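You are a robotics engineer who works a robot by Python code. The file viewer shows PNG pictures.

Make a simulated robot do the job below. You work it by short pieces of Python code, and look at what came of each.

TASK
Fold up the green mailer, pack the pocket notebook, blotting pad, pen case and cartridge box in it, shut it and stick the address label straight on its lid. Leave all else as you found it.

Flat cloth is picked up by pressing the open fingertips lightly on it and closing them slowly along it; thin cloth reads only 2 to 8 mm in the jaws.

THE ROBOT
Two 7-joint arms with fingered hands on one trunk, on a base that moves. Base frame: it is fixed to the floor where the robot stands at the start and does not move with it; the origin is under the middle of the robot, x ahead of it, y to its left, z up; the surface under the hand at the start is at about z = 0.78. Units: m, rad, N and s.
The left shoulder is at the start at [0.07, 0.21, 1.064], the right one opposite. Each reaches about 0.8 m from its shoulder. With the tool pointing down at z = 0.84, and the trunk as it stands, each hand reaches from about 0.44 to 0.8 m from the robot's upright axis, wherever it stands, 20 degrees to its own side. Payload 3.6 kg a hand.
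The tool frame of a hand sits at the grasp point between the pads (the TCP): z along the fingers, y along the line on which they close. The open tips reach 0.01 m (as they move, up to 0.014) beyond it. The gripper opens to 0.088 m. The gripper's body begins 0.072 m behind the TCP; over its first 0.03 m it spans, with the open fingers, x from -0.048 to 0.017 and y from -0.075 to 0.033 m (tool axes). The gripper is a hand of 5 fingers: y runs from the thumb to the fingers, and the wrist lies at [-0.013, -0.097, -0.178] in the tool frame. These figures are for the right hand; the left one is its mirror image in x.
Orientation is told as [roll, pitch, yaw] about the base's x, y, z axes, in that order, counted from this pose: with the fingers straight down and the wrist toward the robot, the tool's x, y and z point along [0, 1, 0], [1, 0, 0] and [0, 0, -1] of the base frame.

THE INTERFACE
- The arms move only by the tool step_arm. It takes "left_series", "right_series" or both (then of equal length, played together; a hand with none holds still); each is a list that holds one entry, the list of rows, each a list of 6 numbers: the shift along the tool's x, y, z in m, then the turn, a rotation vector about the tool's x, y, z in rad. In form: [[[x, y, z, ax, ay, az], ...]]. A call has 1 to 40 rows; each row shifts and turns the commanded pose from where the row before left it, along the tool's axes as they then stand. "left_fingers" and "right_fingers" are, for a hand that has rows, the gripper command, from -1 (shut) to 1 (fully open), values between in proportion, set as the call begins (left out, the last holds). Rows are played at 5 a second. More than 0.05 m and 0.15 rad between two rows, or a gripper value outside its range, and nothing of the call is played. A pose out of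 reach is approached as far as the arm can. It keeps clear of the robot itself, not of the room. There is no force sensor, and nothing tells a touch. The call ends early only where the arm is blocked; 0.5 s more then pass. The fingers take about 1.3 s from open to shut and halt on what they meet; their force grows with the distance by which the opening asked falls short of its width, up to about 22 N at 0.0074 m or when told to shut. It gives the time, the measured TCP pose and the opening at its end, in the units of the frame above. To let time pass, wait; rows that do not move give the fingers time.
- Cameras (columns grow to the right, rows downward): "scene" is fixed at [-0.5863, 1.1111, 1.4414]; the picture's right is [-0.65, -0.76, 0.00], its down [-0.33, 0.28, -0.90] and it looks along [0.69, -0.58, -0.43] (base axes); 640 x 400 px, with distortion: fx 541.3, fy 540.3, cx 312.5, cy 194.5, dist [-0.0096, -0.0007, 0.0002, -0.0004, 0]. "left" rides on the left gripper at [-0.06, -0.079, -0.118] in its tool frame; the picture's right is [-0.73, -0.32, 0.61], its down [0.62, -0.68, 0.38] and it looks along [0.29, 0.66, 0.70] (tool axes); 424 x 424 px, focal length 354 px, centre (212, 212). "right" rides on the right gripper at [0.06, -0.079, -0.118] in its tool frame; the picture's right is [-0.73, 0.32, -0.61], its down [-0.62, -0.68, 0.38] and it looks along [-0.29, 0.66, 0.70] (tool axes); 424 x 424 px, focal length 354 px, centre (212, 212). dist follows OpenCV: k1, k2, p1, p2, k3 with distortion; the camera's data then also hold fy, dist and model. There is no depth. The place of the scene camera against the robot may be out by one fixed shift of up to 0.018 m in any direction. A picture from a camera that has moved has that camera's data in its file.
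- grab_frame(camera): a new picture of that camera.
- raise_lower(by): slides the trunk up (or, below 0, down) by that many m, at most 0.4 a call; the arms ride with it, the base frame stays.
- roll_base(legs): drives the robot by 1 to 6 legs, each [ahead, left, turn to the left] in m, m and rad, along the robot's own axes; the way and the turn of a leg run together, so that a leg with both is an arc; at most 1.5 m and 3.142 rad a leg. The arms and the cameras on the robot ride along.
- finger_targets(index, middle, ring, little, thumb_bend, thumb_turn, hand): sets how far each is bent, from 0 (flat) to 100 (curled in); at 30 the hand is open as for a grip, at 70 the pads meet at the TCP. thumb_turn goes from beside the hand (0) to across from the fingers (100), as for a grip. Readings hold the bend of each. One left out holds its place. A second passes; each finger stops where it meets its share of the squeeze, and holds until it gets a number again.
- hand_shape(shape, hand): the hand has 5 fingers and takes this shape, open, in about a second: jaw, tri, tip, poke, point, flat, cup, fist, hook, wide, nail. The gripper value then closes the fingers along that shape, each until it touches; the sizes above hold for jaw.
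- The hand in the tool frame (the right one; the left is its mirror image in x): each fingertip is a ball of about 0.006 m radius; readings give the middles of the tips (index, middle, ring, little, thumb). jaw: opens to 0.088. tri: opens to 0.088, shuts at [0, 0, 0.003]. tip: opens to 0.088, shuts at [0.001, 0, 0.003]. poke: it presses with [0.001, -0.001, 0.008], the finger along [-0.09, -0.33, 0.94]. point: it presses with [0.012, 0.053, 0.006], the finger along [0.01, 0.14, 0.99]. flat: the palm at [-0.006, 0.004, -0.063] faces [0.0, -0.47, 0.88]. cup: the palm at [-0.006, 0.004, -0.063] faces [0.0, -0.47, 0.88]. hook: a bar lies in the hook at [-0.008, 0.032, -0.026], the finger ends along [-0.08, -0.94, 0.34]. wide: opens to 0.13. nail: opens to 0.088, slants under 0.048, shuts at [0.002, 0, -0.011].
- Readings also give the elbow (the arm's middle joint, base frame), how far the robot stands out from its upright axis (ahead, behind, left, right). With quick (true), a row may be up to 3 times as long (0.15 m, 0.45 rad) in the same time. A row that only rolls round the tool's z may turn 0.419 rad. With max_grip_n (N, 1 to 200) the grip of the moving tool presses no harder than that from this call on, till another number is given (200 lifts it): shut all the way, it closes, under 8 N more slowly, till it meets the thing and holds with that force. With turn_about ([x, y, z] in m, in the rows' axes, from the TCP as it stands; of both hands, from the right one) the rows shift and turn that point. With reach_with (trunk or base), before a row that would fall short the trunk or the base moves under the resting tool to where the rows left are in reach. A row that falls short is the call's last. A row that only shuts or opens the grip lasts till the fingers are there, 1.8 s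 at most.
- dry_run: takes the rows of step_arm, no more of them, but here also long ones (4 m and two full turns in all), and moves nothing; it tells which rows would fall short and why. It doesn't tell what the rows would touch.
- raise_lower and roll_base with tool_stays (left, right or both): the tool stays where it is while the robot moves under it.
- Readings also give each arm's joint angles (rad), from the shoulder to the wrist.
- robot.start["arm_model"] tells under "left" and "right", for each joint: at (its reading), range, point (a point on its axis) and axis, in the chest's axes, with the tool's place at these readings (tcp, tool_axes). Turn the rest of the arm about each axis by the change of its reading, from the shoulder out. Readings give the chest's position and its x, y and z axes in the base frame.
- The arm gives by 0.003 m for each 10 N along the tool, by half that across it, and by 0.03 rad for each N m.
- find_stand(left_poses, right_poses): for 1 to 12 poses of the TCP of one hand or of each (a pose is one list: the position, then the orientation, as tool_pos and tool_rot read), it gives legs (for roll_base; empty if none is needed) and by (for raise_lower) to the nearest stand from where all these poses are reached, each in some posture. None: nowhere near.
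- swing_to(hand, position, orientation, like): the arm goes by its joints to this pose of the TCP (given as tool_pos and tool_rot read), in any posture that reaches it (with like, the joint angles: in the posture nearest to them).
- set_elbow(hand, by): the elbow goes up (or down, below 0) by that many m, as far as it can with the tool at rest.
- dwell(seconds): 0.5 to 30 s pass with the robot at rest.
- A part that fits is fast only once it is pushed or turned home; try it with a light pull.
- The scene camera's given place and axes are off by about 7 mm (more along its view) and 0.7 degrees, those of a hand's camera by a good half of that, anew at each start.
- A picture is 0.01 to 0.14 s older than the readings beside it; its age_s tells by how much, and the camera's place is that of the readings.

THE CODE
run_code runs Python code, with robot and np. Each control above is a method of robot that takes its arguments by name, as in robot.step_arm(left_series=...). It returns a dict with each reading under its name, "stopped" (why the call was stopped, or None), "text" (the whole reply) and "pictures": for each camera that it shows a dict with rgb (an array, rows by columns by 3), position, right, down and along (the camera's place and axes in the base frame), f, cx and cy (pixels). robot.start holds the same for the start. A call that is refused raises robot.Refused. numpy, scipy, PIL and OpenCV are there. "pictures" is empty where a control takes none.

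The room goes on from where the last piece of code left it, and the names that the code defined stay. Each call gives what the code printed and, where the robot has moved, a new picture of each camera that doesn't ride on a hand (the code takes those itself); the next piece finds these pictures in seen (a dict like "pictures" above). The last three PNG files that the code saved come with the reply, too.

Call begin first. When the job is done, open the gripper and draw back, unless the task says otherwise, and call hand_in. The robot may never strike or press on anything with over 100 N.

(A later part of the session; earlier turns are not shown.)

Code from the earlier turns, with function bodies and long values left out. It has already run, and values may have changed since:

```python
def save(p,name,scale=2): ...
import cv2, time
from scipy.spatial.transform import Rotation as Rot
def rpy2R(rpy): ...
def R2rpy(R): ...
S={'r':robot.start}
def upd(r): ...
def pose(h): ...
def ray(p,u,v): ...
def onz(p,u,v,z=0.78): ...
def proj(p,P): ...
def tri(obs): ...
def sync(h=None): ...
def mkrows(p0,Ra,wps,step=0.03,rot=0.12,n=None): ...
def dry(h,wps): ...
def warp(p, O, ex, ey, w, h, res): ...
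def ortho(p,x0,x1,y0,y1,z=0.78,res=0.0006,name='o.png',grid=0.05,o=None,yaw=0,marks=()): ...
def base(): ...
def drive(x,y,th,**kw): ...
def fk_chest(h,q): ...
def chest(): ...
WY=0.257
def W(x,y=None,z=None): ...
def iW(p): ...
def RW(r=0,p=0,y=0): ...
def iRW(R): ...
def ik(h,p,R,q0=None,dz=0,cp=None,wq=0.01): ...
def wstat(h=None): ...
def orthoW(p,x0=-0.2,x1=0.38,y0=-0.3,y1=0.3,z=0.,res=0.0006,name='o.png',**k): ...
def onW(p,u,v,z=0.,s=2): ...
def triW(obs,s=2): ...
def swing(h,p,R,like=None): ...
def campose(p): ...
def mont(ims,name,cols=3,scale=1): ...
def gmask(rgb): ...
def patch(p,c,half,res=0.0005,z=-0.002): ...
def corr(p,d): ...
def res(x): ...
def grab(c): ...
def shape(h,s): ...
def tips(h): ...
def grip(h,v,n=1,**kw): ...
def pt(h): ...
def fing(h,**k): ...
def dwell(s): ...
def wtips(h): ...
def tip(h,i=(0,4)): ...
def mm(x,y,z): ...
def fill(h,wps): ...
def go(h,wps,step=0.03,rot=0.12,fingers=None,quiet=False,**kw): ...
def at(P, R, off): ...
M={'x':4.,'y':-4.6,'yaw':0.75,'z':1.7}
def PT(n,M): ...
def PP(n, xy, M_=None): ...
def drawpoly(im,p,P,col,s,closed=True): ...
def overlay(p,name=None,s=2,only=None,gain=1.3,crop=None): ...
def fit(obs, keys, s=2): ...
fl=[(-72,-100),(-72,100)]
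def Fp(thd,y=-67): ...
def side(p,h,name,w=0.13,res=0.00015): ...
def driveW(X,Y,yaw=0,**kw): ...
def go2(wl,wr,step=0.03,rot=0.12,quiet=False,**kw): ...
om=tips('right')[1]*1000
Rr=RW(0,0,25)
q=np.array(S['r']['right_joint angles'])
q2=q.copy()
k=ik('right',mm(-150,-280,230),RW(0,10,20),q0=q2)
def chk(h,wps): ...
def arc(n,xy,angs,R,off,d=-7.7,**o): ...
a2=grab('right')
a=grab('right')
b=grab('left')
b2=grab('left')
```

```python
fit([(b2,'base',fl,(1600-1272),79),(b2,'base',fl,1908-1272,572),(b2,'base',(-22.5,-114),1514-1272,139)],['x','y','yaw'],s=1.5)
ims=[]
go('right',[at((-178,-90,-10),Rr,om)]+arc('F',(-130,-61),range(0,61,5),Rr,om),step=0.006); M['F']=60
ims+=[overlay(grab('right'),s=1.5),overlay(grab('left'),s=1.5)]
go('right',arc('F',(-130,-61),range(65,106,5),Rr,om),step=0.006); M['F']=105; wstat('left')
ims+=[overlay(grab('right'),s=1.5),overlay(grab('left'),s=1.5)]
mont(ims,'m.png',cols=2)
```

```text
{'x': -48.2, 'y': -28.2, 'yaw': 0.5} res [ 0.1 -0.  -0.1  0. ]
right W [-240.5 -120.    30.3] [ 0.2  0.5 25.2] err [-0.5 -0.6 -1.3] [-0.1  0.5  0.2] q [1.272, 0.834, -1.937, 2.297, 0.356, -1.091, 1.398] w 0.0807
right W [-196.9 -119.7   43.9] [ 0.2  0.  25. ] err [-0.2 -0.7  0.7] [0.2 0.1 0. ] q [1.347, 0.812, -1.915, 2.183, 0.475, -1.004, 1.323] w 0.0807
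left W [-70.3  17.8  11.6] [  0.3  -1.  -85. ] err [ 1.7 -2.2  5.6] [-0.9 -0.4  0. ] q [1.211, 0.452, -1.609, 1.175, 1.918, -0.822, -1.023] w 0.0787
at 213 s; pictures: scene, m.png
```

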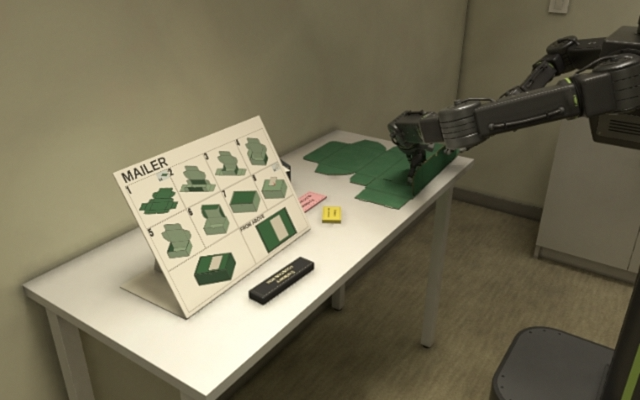

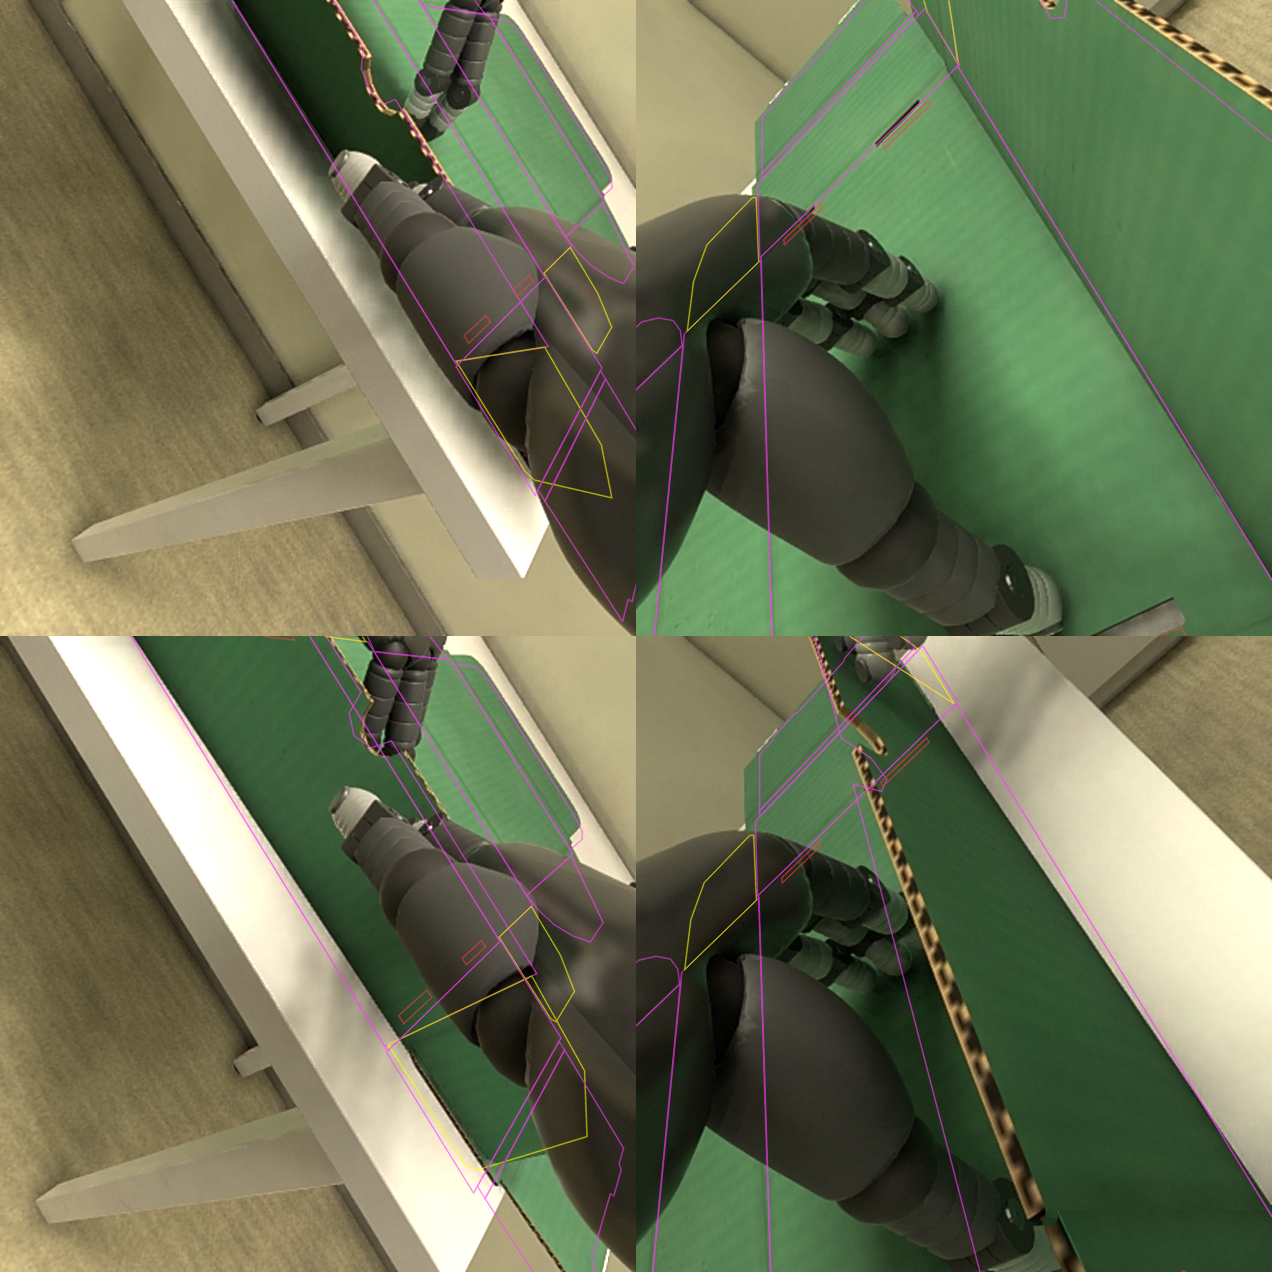

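```python
b=grab('left')
fit([(b,'F',(-144,11),858-636,748-636),(b,'F',(-144,-11),835-636,700-636),(b,'F',(-144,115.5),1030-636,1218-636),(b,'base',[(-72,-100,-1.7),(-72,100,-1.7)],1272-636,1215-636),(b,'base',[(-72,-100,-1.7),(-72,100,-1.7)],950-636,715-636),(b,'iR',(66,-268.5),745-636,770-636)],['x','y','yaw','F'],s=1.5)
go('right',arc('F',(-130,-61),range(100,40,-10),Rr,om)+[at((-190,-90,45),Rr,om),at((-200,-120,90),RW(0,15,35),om)],step=0.01)
a=grab('right');b=grab('left');overlay(a,'right.png');overlay(b,'left.png')
```

```text
{'x': -43.3, 'y': -33.0, 'yaw': 2.6, 'F': 98.0} res [-1.1 -1.3  4.8  4.9  0.2 -0.6  0.1 -4.   1.6 -3. ]
right W [-279.3 -163.1   97.7] [ 0.2 14.7 35. ] err [0.  1.1 0.6] [ 0.3 -0.1 -0.1] q [1.562, 0.99, -1.937, 2.428, 0.951, -1.094, 0.984] w 0.0807
at 221 s; pictures: scene, right.png, left.png
```

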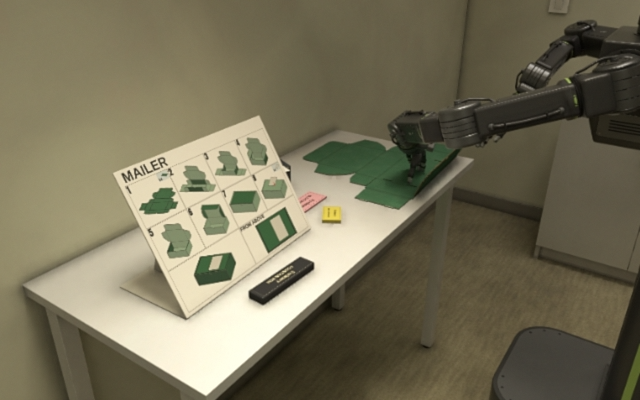

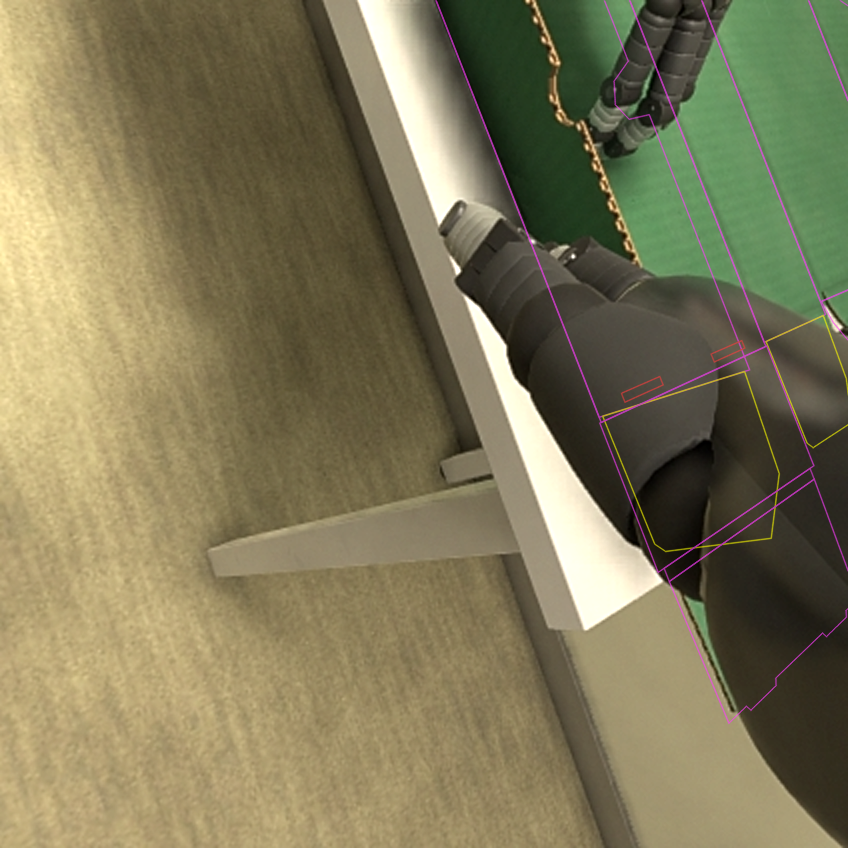

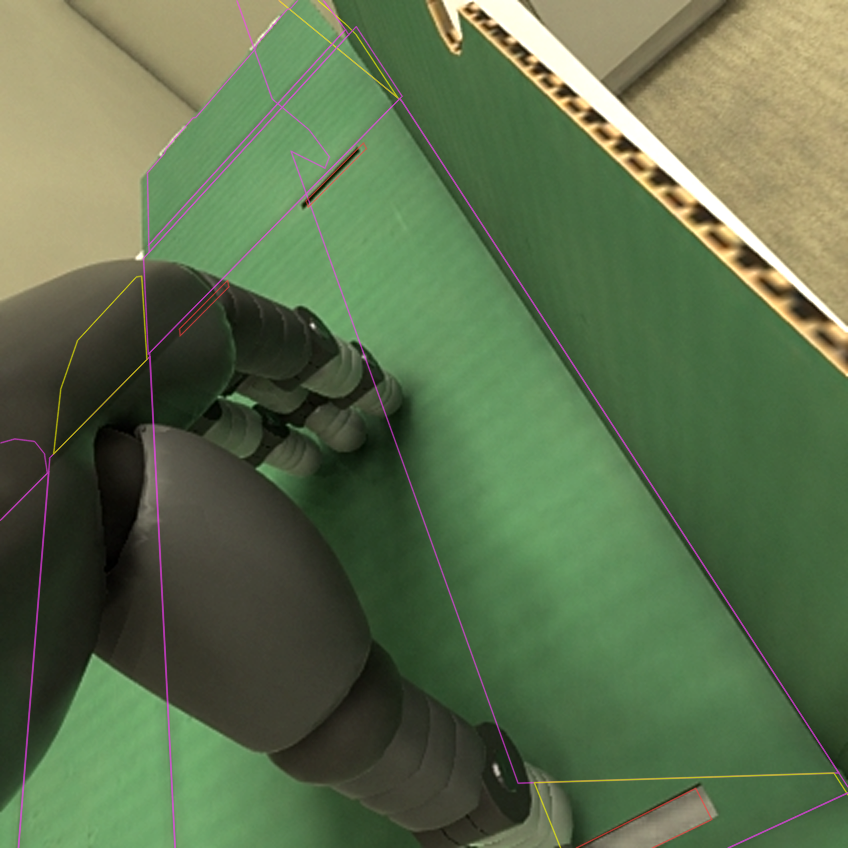

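```python
top=[(-144,-100),(-144,100)]
fit([(b,'F',(-144,11),460,8),(b,'F',top,848,375),(a,'F',(-144,-11),586,124),(a,'F',top,640,262),(b,'base',fl,840,786),(b,'base',(-22.5,-114),303,205),(b,'iR',(66,-268.5),142,179)],['x','y','yaw','F'])
```

```text
{'x': -41.8, 'y': -32.1, 'yaw': 3.2, 'F': 68.4} res [ 0.3  0.7 -1.4 -2.8  2.1  2.5  2.1 -1.1  0.7  0.   0.3]
at 221 s; pictures: none, as the robot has not moved
```

```python
go('left',[(mm(-65,20,40),None),(mm(-40,120,130),RW(0,0,-70))])
shape('left','flat')
shape('right','jaw'); grip('right',0.0); 
P=PP('F',(-126,-35,-0.85)); Rr=RW(0,-18,M['yaw']); print(P)
chk('right',[(mm(*P)-Rr[:,2]*0.05,Rr),(mm(*P),Rr),(mm(*(P+[8,-72,0])),RW(0,-18,0))])
go('right',[(mm(*P)-Rr[:,2]*0.06+[0,0,0.02],Rr),(mm(*P)-Rr[:,2]*0.04,Rr)])
a=grab('right');b=grab('left');overlay(a,'right.png');overlay(b,'left.png')
```

```text
left W [-39.2 119.7 131.6] [  0.3  -0.1 -69.8] err [ 0.8 -0.3  1.6] [-0.  -0.3  0.2] q [1.426, 0.728, -1.573, 1.37, 1.901, -0.927, -0.738] w 0.0792
[-132.3823  -72.3195   51.5906]
[-148.  -73.   99.] [ -0. -18.   3.] [ 1.64  0.43 -2.17  2.16  0.32 -1.4   2.07] 0.000 0.000 m0.01 el [-268. -346.  386.] wr [-294.  -94.  238.]
[-132.  -72.   52.] [ -0. -18.   3.] [ 0.88  0.56 -1.47  2.01 -0.03 -1.4   1.46] 0.000 0.000 m0.01 el [-344. -378.  209.] wr [-278.  -93.  191.]
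[-124. -144.   52.] [  0. -18.  -0.] [ 0.43  0.62 -0.92  2.07 -0.11 -1.29  1.08] 0.000 0.000 m0.12 el [-432. -398.  150.] wr [-271. -157.  191.]
right W [-145.2  -73.3   87.2] [ -0.2 -18.    3.2] err [-0.5 -0.3 -2.4] [-0.2 -0.  -0.1] q [1.655, 0.401, -2.227, 2.14, 0.307, -1.388, 2.126] w 0.0436
at 231 s; pictures: scene, right.png, left.png
```

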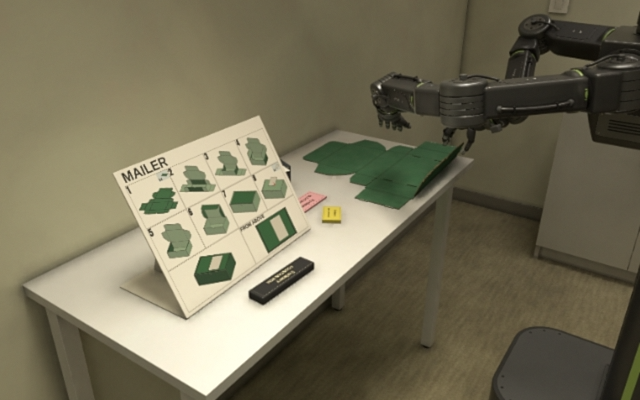

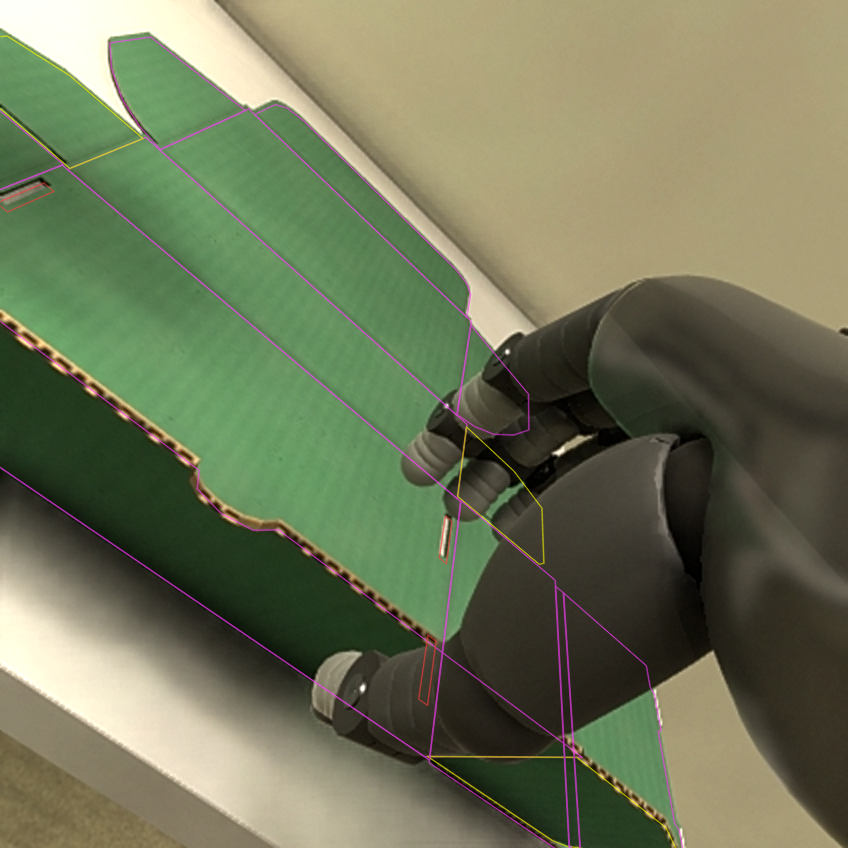

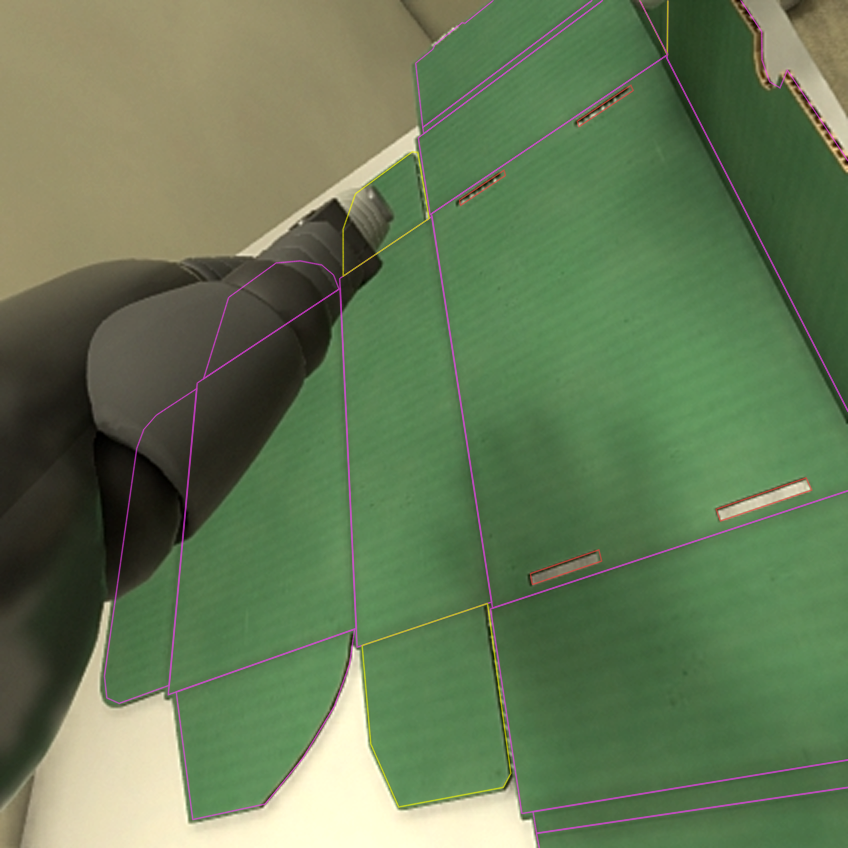

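```python
go('right',(mm(*P),Rr),step=0.01)
grip('right',-1,max_grip_n=8); pt('right')
Mt=dict(M,x=-38,y=-98,yaw=0); P2=PP('F',(-126,-35,-0.85),Mt)
go('right',(mm(*P2),RW(0,-18,0)),step=0.006)
M.update(Mt)
grip('right',0.0); 
go('right',(mm(*P2)-Rr[:,2]*0.04,None),step=0.02)
a=grab('right');b=grab('left');overlay(a,'right.png');overlay(b,'left.png')
```

```text
right W [-132.8  -72.8   51.2] [ -0.2 -18.    3.2] err [-0.4 -0.5 -0.4] [-0.2 -0.  -0.1] q [1.567, 0.37, -2.26, 2.021, 0.232, -1.335, 2.149] w 0.0436
jaw [70.0, 71.0, 71.0, 72.0, 68.0, 100.0] 0.0 [[5.2, 0.8, 3.0], [-8.7, 3.0, 2.4], [-22.6, 1.6, 0.9], [-36.1, 1.2, -9.0], [-0.3, -8.4, 2.1]]
right W [-130.4 -134.2   52.5] [ -0.3 -18.    0.1] err [ 0.3 -1.2  0.9] [-0.3 -0.   0. ] q [1.613, 0.546, -2.306, 2.108, 0.178, -1.306, 2.14] w 0.0
right W [-142.7 -134.3   90.6] [ -0.3 -18.    0.1] err [ 0.3 -0.6  1. ] [-0.3  0.  -0. ] q [1.672, 0.588, -2.274, 2.215, 0.232, -1.358, 2.101] w 0.0432
at 240 s; pictures: scene, right.png, left.png
```

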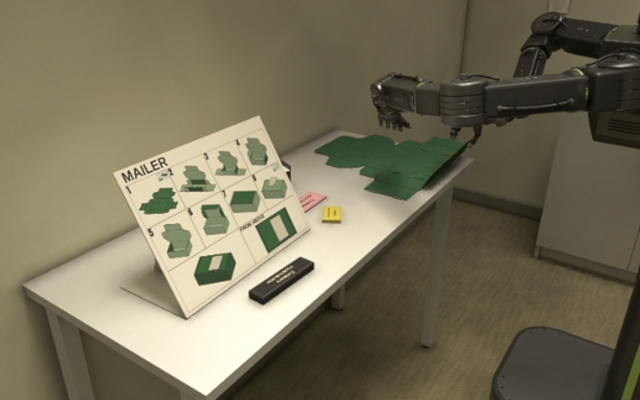

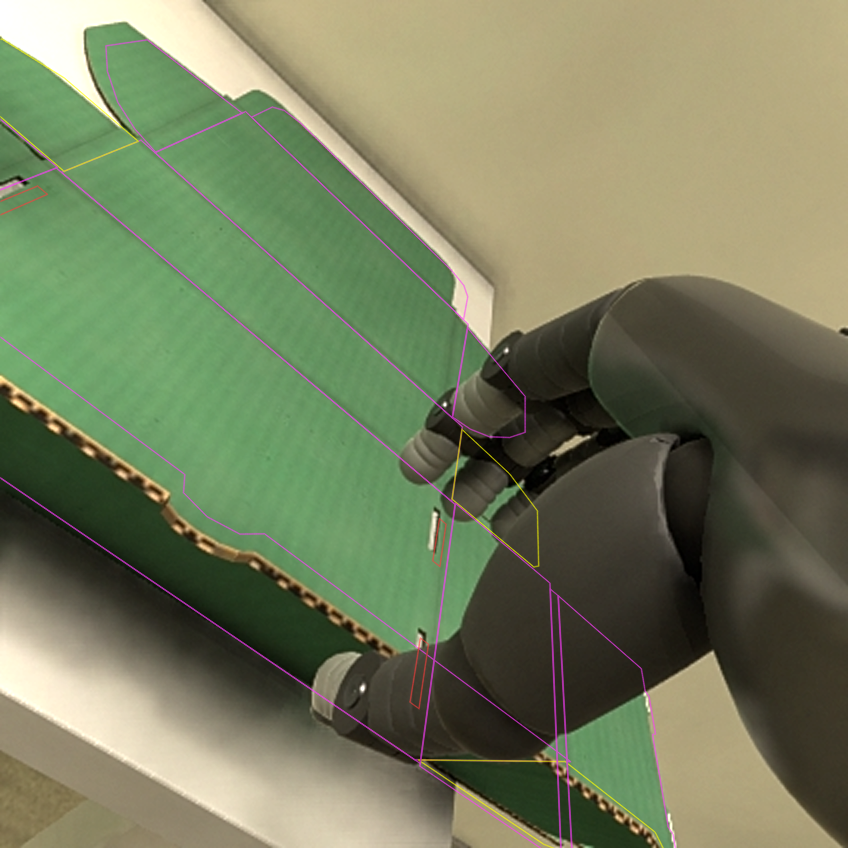

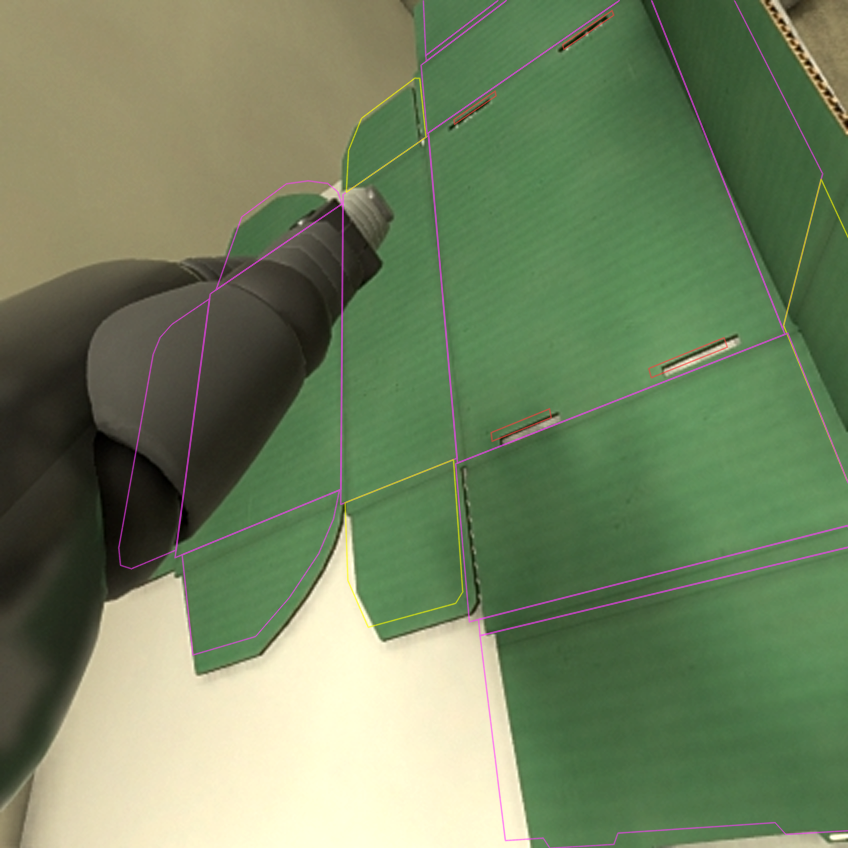

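```python
fit([(b,'base',(37.5,111.7),530,429),(b,'base',(-37.5,111.7),701,356),(b,'base',(-37.5,-111.7),585,34),(b,'dL',(255,171),197,674),(b,'eBL',(127.5,182),383,640),(a,'dL',(255,171),127,22),(a,'F',(-144,11),168,495),(b,'F',top,848,133),(a,'F',top,390,655)],['x','y','yaw','F'])
dwell(20)
a2=grab('right');b2=grab('left');overlay(a2,'right.png');overlay(b2,'left.png')
```

```text
{'x': -39.6, 'y': -94.6, 'yaw': 1.9, 'F': 64.4} res [ 0.8  0.2  0.   0.3 -0.2  0.2  0.8 -0.  -1.  -0.  -0.8  1.6 -0.7  1.1
 -0.4 -1.3]
at 260 s; pictures: scene, right.png, left.png
```

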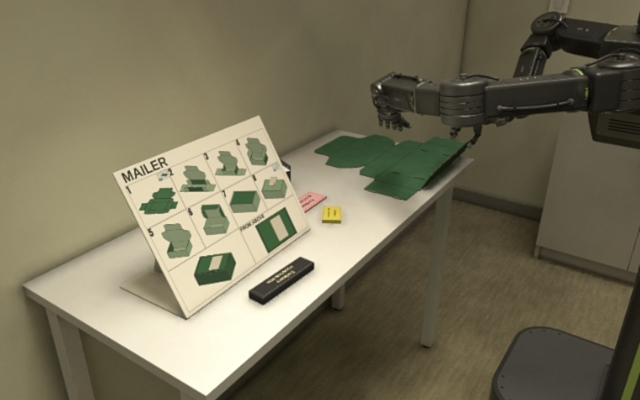

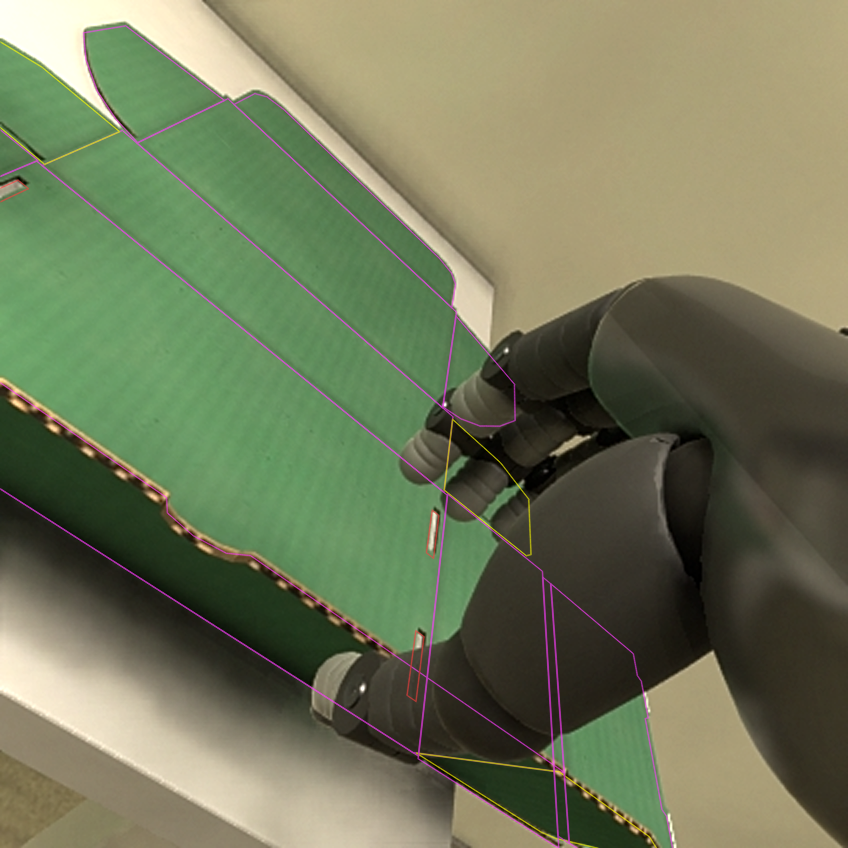

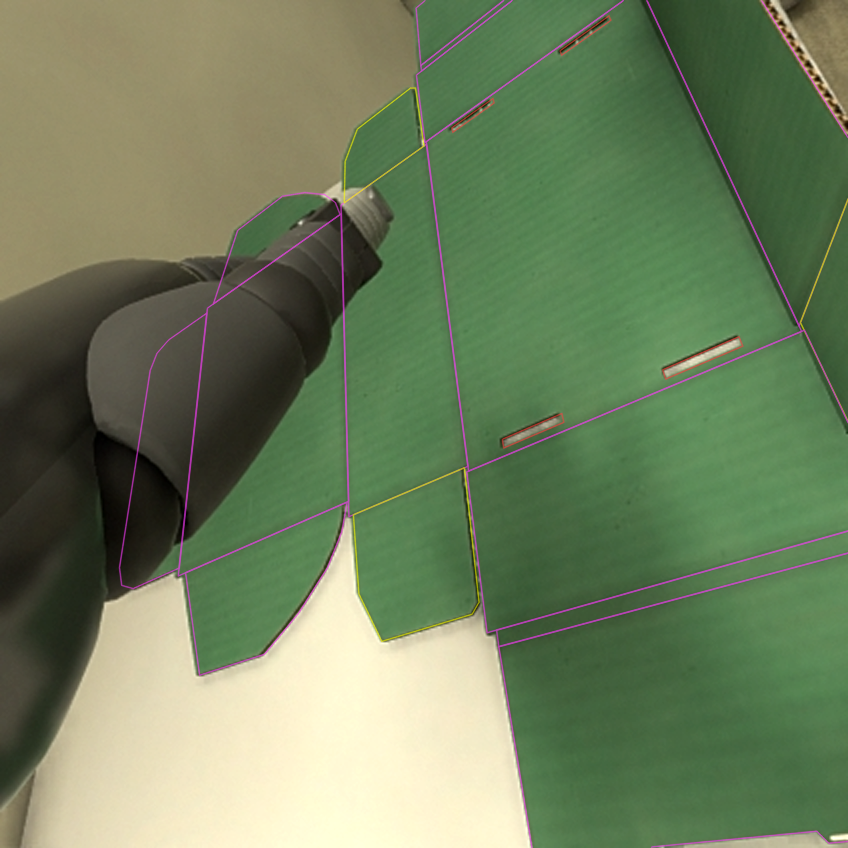

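```python
def cpW(X,Y,yaw,z):
    return (mm(X,Y,z),Rot.from_euler('z',WY+np.radians(yaw)).as_matrix())
def chk(h,wps,cp=None,q=None,short=False):
    out=[]
    for p,R in wps:
        k=ik(h,p,R,q0=q,cp=cp); q=k['q']; out.append(k)
        if not short: print(np.round(iW(p)*1000),np.round(iRW(R)),np.round(k['q'],2),'%.3f %.3f m%.2f'%(k['ep'],k['er'],k['margin']),'el',np.round(k['elbow']*1000),'wr',np.round(k['wrist']*1000))
    if short: print(h,'worst ep %.3f er %.3f margin %.2f'%(max(k['ep'] for k in out),max(k['er'] for k in out),min(k['margin'] for k in out)))
oi=np.array([9.5,81,-20.5]); omL=np.array([9.3,89,-16.5])
Rr=RW(0,-15,75); Rl=RW(0,-12,-75)
wr=[at((196,-241,-20),Rr,oi)]+[at(PP('dR',(228,-138,-7.7),{**M,'B':t,'lid':15}),Rr,oi) for t in (30,60,90,122)]
wl=[at(PP('base',(-10,40,6)),Rl,omL)]
print(iW(chest()[0]))
for X,Y,z in [(-480,-150,385),(-450,-150,385),(-450,-150,300),(-480,-200,300)]:
    print(X,Y,z); chk('right',wr,cpW(X,Y,0,z)); chk('left',wl,cpW(X,Y,0,z))
```

```text
[-0.625  -0.0275  0.3855]
-480 -150 385
[ 186. -314.  -61.] [  0. -15.  75.] [ 1.11  0.22 -1.86  0.2  -0.23  0.96  1.24] 0.029 0.129 m0.16 el [-142. -401.  241.] wr [ 114. -437.  104.]
[ 154. -299.   51.] [  0. -15.  75.] [ 1.22  0.49 -1.53  0.74 -0.72  0.97  1.64] 0.000 0.000 m0.44 el [-144. -481.  289.] wr [ 130. -437.  197.]
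[  92. -301.  102.] [  0. -15.  75.] [ 1.27  0.8  -1.54  1.34 -0.88  0.81  1.94] 0.000 0.000 m0.61 el [-188. -563.  317.] wr [  69. -439.  249.]
[  13. -304.  116.] [  0. -15.  75.] [ 1.23  1.04 -1.52  1.76 -1.05  0.69  2.15] 0.000 0.000 m0.72 el [-241. -612.  326.] wr [ -11. -442.  263.]
[ -67. -306.   85.] [  0. -15.  75.] [ 0.98  1.2  -1.4   2.03 -1.25  0.58  2.25] 0.000 0.000 m0.48 el [-295. -638.  313.] wr [ -91. -444.  232.]
[-82.  23. -27.] [  0. -12. -75.] [ 0.33  1.01 -0.86  1.82  1.68 -0.72 -1.08] 0.000 0.000 m0.70 el [-335.  307.  220.] wr [-103.  154.  127.]
-450 -150 385
[ 186. -314.  -61.] [  0. -15.  75.] [ 1.09  0.23 -1.82  0.2  -0.25  1.03  1.23] 0.014 0.066 m0.16 el [-115. -405.  237.] wr [ 138. -444.   96.]
[ 154. -299.   51.] [  0. -15.  75.] [ 1.19  0.63 -1.5   1.02 -0.81  0.87  1.75] 0.000 0.000 m0.54 el [-136. -520.  288.] wr [ 130. -437.  197.]
[  92. -301.  102.] [  0. -15.  75.] [ 1.25  0.89 -1.53  1.5  -0.95  0.75  2.02] 0.000 0.000 m0.66 el [-177. -583.  318.] wr [  69. -439.  249.]
[  13. -304.  116.] [  0. -15.  75.] [ 1.19  1.11 -1.5   1.89 -1.12  0.66  2.22] 0.000 0.000 m0.63 el [-231. -624.  327.] wr [ -11. -442.  263.]
[ -67. -306.   85.] [  0. -15.  75.] [ 0.88  1.27 -1.34  2.14 -1.33  0.55  2.31] 0.000 0.000 m0.38 el [-286. -646.  314.] wr [ -91. -444.  232.]
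[-82.  23. -27.] [  0. -12. -75.] [ 0.25  1.07 -0.86  1.92  1.66 -0.65 -1.05] 0.000 0.000 m0.60 el [-322.  318.  231.] wr [-103.  154.  127.]
-450 -150 300
[ 186. -314.  -61.] [  0. -15.  75.] [ 1.18  0.42 -1.51  0.55 -0.68  1.05  1.51] 0.000 0.000 m0.37 el [-111. -460.  190.] wr [ 162. -452.   86.]
[ 154. -299.   51.] [  0. -15.  75.] [ 1.38  0.72 -1.59  1.19 -0.8   0.88  1.92] 0.000 0.000 m0.53 el [-137. -543.  253.] wr [ 130. -437.  197.]
[  92. -301.  102.] [  0. -15.  75.] [ 1.49  0.94 -1.62  1.59 -0.9   0.81  2.16] 0.000 0.000 m0.60 el [-178. -593.  282.] wr [  69. -439.  249.]
[  13. -304.  116.] [  0. -15.  75.] [ 1.48  1.16 -1.58  1.96 -1.05  0.75  2.36] 0.000 0.000 m0.55 el [-233. -631.  285.] wr [ -11. -442.  263.]
[ -67. -306.   85.] [  0. -15.  75.] [ 1.17  1.35 -1.39  2.25 -1.25  0.67  2.47] 0.000 0.000 m0.26 el [-291. -655.  267.] wr [ -91. -444.  232.]
[-82.  23. -27.] [  0. -12. -75.] [ 0.39  1.24 -0.86  2.13  1.68 -0.68 -0.84] 0.000 0.000 m0.39 el [-318.  341.  196.] wr [-103.  154.  127.]
-480 -200 300
[ 186. -314.  -61.] [  0. -15.  75.] [ 1.22  0.16 -1.68  0.2  -0.48  1.08  1.44] 0.007 0.033 m0.17 el [-124. -432.  192.] wr [ 150. -450.   89.]
[ 154. -299.   51.] [  0. -15.  75.] [ 1.39  0.53 -1.59  1.   -0.8   0.89  1.93] 0.000 0.000 m0.52 el [-137. -543.  250.] wr [ 130. -437.  197.]
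[  92. -301.  102.] [  0. -15.  75.] [ 1.52  0.76 -1.66  1.46 -0.89  0.77  2.19] 0.000 0.000 m0.64 el [-171. -604.  285.] wr [  69. -439.  249.]
[  13. -304.  116.] [  0. -15.  75.] [ 1.58  0.97 -1.7   1.86 -1.06  0.66  2.43] 0.000 0.000 m0.57 el [-215. -649.  298.] wr [ -11. -442.  263.]
[ -67. -306.   85.] [  0. -15.  75.] [ 1.31  1.14 -1.52  2.17 -1.39  0.63  2.67] 0.000 0.000 m0.33 el [-263. -679.  262.] wr [ -91. -444.  232.]
[-82.  23. -27.] [  0. -12. -75.] [ 0.34  1.24 -0.72  1.96  1.88 -0.81 -1.08] 0.000 0.000 m0.56 el [-352.  292.  196.] wr [-103.  154.  127.]
at 260 s; pictures: none, as the robot has not moved
```

```python
go2((mm(-130,180,210),RW(0,0,-60)),(mm(-150,-230,210),RW(0,0,40)),step=0.04)
driveW(-450,-150)
r=upd(robot.raise_lower(by=-0.075)); sync(); print(iW(chest()[0]))
shape('right','point'); fing('right',index=0); fing('left',index=8,middle=4,ring=8); dwell(1); pt('right');pt('left')
oi=tips('right')[0]*1000; omL=tips('left')[1]*1000
go2(at(PP('base',(-10,40,60)),Rl,omL),at((190,-300,90),Rr,oi),step=0.04)
go2(at(PP('base',(-10,40,12)),Rl,omL),at((196,-280,10),Rr,oi),step=0.02); tip('left',range(5)); tip('right',range(5))
a=grab('right');b=grab('left');overlay(a,'right.png');overlay(b,'left.png')
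```

```text
left W [-131.6  180.5  212.4] [  0.2   0.1 -60. ] err [-1.6  0.5  2.4] [ 0.2 -0.1 -0. ] q [1.634, 1.134, -1.625, 1.892, 1.808, -0.953, -0.363] w 0.0001
right W [-150.7 -229.5  209.9] [-0.2  0.  40. ] err [-0.7  0.5 -0.1] [-0.2 -0.1  0. ] q [2.08, 1.15, -2.155, 2.121, 1.499, -0.74, 0.297] w 0.0434
base [ 0.0255 -0.344   0.253 ] None
robot W [-453. -155.] -0.2291831180523295
[-0.4485 -0.1556  0.3101]
fingers [10.0, 100.0, 100.0, 100.0, 99.0, 87.0] 0.0322 [[9.1, 71.3, -10.2], [-7.5, -5.9, -48.1], [-21.0, -8.1, -51.8], [-31.1, -8.0, -55.5], [14.7, 25.7, -22.1]]
fingers [7.0, 4.0, 8.0, 1.0, 72.0, 4.0] 0.0306 [[-9.5, 73.7, -13.7], [9.5, 85.5, -11.7], [25.6, 75.2, -12.7], [45.7, 62.7, -31.2], [-34.4, 47.6, -39.7]]
left W [-81.5  20.2  32.3] [  0.3 -12.  -74.7] err [-0.4 -0.8 -0.2] [ 0.1 -0.3  0.4] q [1.257, 1.382, -1.688, 2.234, 1.848, -0.539, -0.803] w 0.0309
right W [ 182.8 -366.8   61.6] [  0.1 -15.   75.3] err [ 1.1 -0.5 -0.1] [0.  0.1 0.3] q [1.393, 0.679, -1.587, 0.888, 2.463, -1.087, -1.429] w 0.029
left W [-81.   21.3 -15.3] [  0.2 -12.  -74.7] err [0.2 0.3 0.2] [ 0.  -0.2  0.4] q [1.244, 1.318, -1.82, 2.147, 1.881, -0.429, -0.927] w 0.0309
right W [ 188.3 -346.4  -19.1] [ -0.1 -14.9  75.3] err [ 0.7 -0.1 -0.8] [-0.1 -0.   0.3] q [1.239, 0.522, -1.52, 0.656, 2.452, -1.077, -1.578] w 0.0298
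left tips W [[-71.8, -48.0, 13.4], [-50.4, -54.5, 14.0], [-37.6, -40.3, 12.9], [-22.5, -19.5, 28.5], [-104.1, -24.8, 33.3]]
right tips W [[196.3, -283.3, 5.1], [190.9, -365.8, 25.9], [203.2, -372.2, 28.9], [212.8, -375.6, 32.5], [179.0, -324.2, 8.8]]
at 276 s; pictures: scene, right.png, left.png
```

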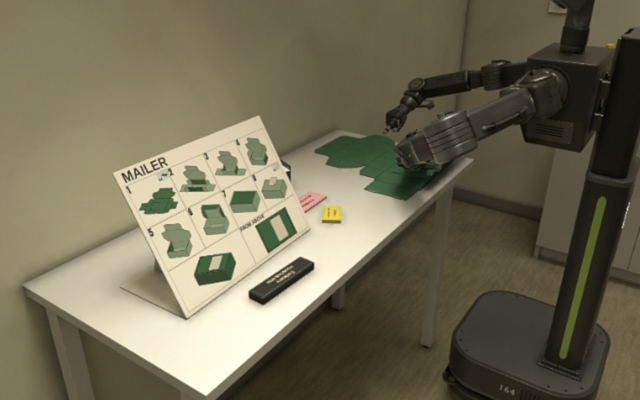

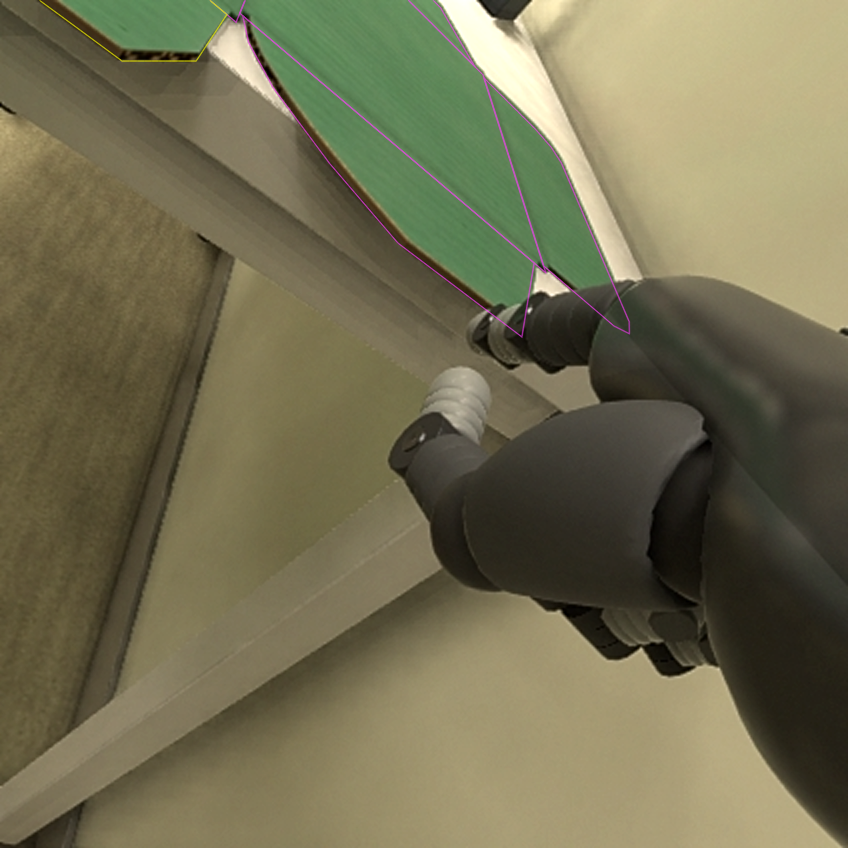

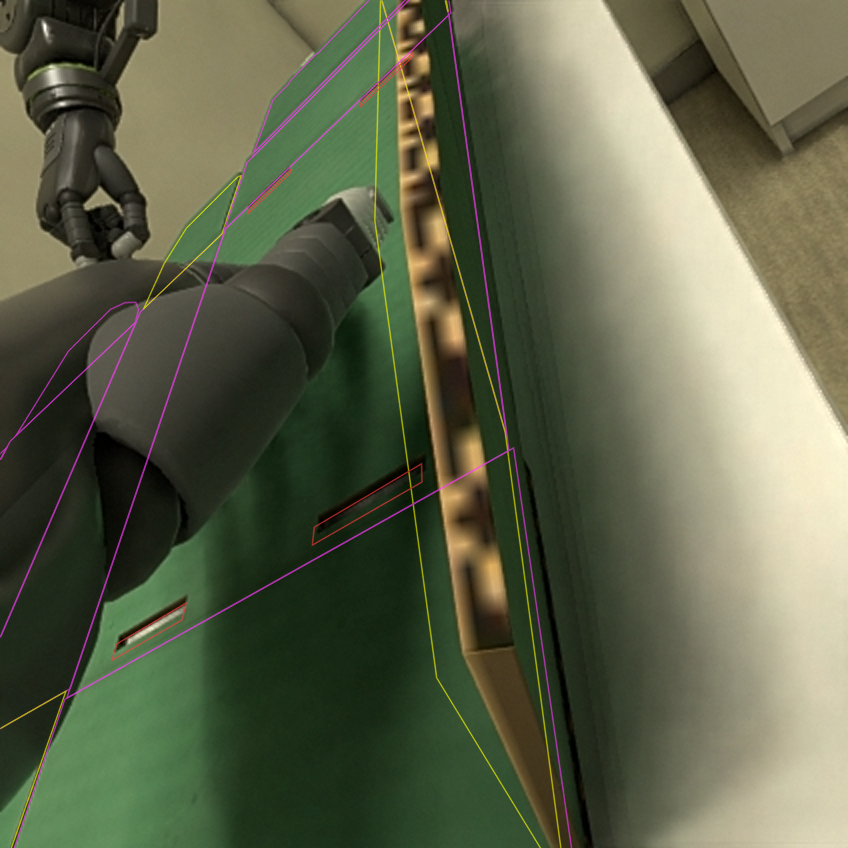

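```python
fing('right',index=0); pt('right'); oi=tips('right')[0]*1000
Rl=RW(0,-7,-88); omL=tips('left')[:3].mean(0)*1000
go('left',at(PP('base',(0,40,14)),Rl,omL),step=0.01)
go('left',at(PP('base',(0,40,0)),Rl,omL),step=0.004); tip('left',range(5)); print('cam',iW(grab('left')['position']))
go('right',[at((194,-280,-22),Rr,oi),at((194,-242,-22),Rr,oi)],step=0.01); tip('right',[0,4])
a=grab('right')
go('right',[at((194,-242,10),Rr,oi),at((190,-232,25),Rr,oi),at((180,-224,60),Rr,oi)],step=0.006); tip('right',[0,4])
M['B']=20;M['lid']=8
a2=grab('right');b=grab('left')
mont([np.ascontiguousarray(cv2.resize(a['rgb'],None,fx=1.5,fy=1.5)),overlay(a2,s=1.5),overlay(b,s=1.5)],'m.png')
```

```text
fingers [9.0, 100.0, 100.0, 100.0, 99.0, 87.0] 0.0325 [[8.3, 71.1, -11.5], [-7.5, -5.9, -48.1], [-21.0, -8.1, -51.8], [-31.1, -8.0, -55.5], [14.7, 25.7, -22.1]]
left W [-51.7  20.1  -6.8] [  0.1  -7.2 -88.1] err [ 0.4 -0.9 -0.4] [-0.2 -0.1 -0.1] q [1.293, 1.182, -1.738, 1.983, 2.014, -0.717, -1.112] w 0.0309
left W [-51.5  21.1 -17.7] [  0.3  -8.  -88. ] err [0.6 0.1 2.7] [-1.  -0.3  0. ] q [1.255, 1.171, -1.731, 1.957, 2.033, -0.695, -1.157] w 0.0309
left tips W [[-56.5, -53.3, 9.7], [-39.6, -61.6, 6.3], [-22.9, -51.1, 5.9], [-4.0, -35.0, 22.1], [-84.7, -21.8, 28.0]]
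cam [-0.1154  0.111   0.0853]
right W [ 186.  -307.3  -49.6] [ -0.1 -14.9  75.2] err [1.  0.3 1.9] [-0.1 -0.   0.2] q [1.176, 0.438, -1.484, 0.627, 2.41, -1.011, -1.578] w 0.0295
right tips W [[194.3, -244.8, -26.2], [176.7, -285.0, -21.7]]
right W [ 173.  -289.7   31. ] [ -0.1 -14.9  74.9] err [ 1.9 -0.1  0.5] [-0.1 -0.1 -0.1] q [1.304, 0.621, -1.511, 1.054, 2.295, -0.908, -1.26] w 0.0368
right tips W [[182.3, -219.2, 65.7], [163.7, -267.3, 58.9]]
at 286 s; pictures: scene, m.png
```

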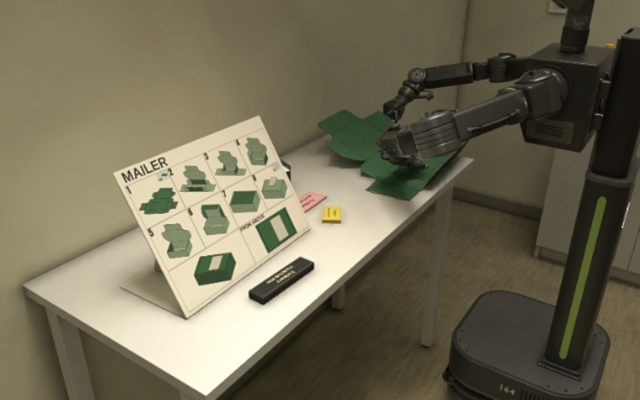

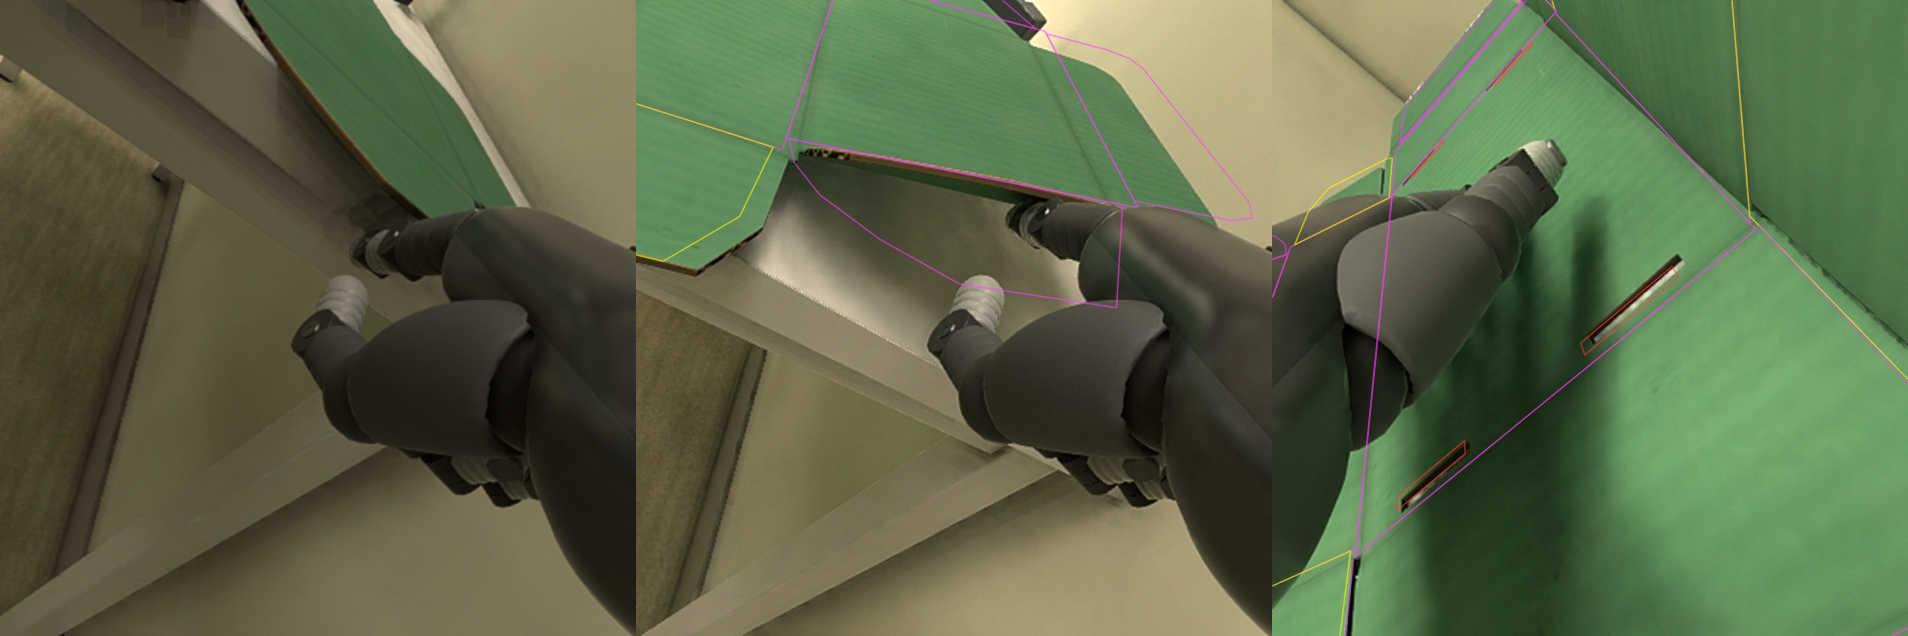

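```python
fit([(a2,'lid',(146,-107),797-636,160),(a2,'lid',(284,-107),1125-636,206),(a2,'lid',[(284,-100),(284,100)],1033-636,45),(a2,'lid',[(145,-100),(145,100)],836-636,2),(a2,'eBR',(127.5,-182),697-636,270),(a2,'eBR',(140,-157),760-636,230),(a2,'tuck',[(351,-100),(351,100)],1150-636,118),(a2,'dR',(204,-171),985-636,183)],['B','lid','tuck','dR','eBR'],s=1.5)
overlay(a2,'right.png')
sc=seen['scene']; 
overlay(sc,'s.png',s=4,crop=(1100,300,2000,900))
```

```text
{'B': 14.2, 'lid': 15.0, 'tuck': -10.0, 'dR': 32.2, 'eBR': 4.5} res [ -8.7  -2.8   2.8   6.4  -5.6   1.7 -22.   -5.5 -14.8  -3.    0.   -6.2
  -1. ]
at 286 s; pictures: right.png, s.png
```

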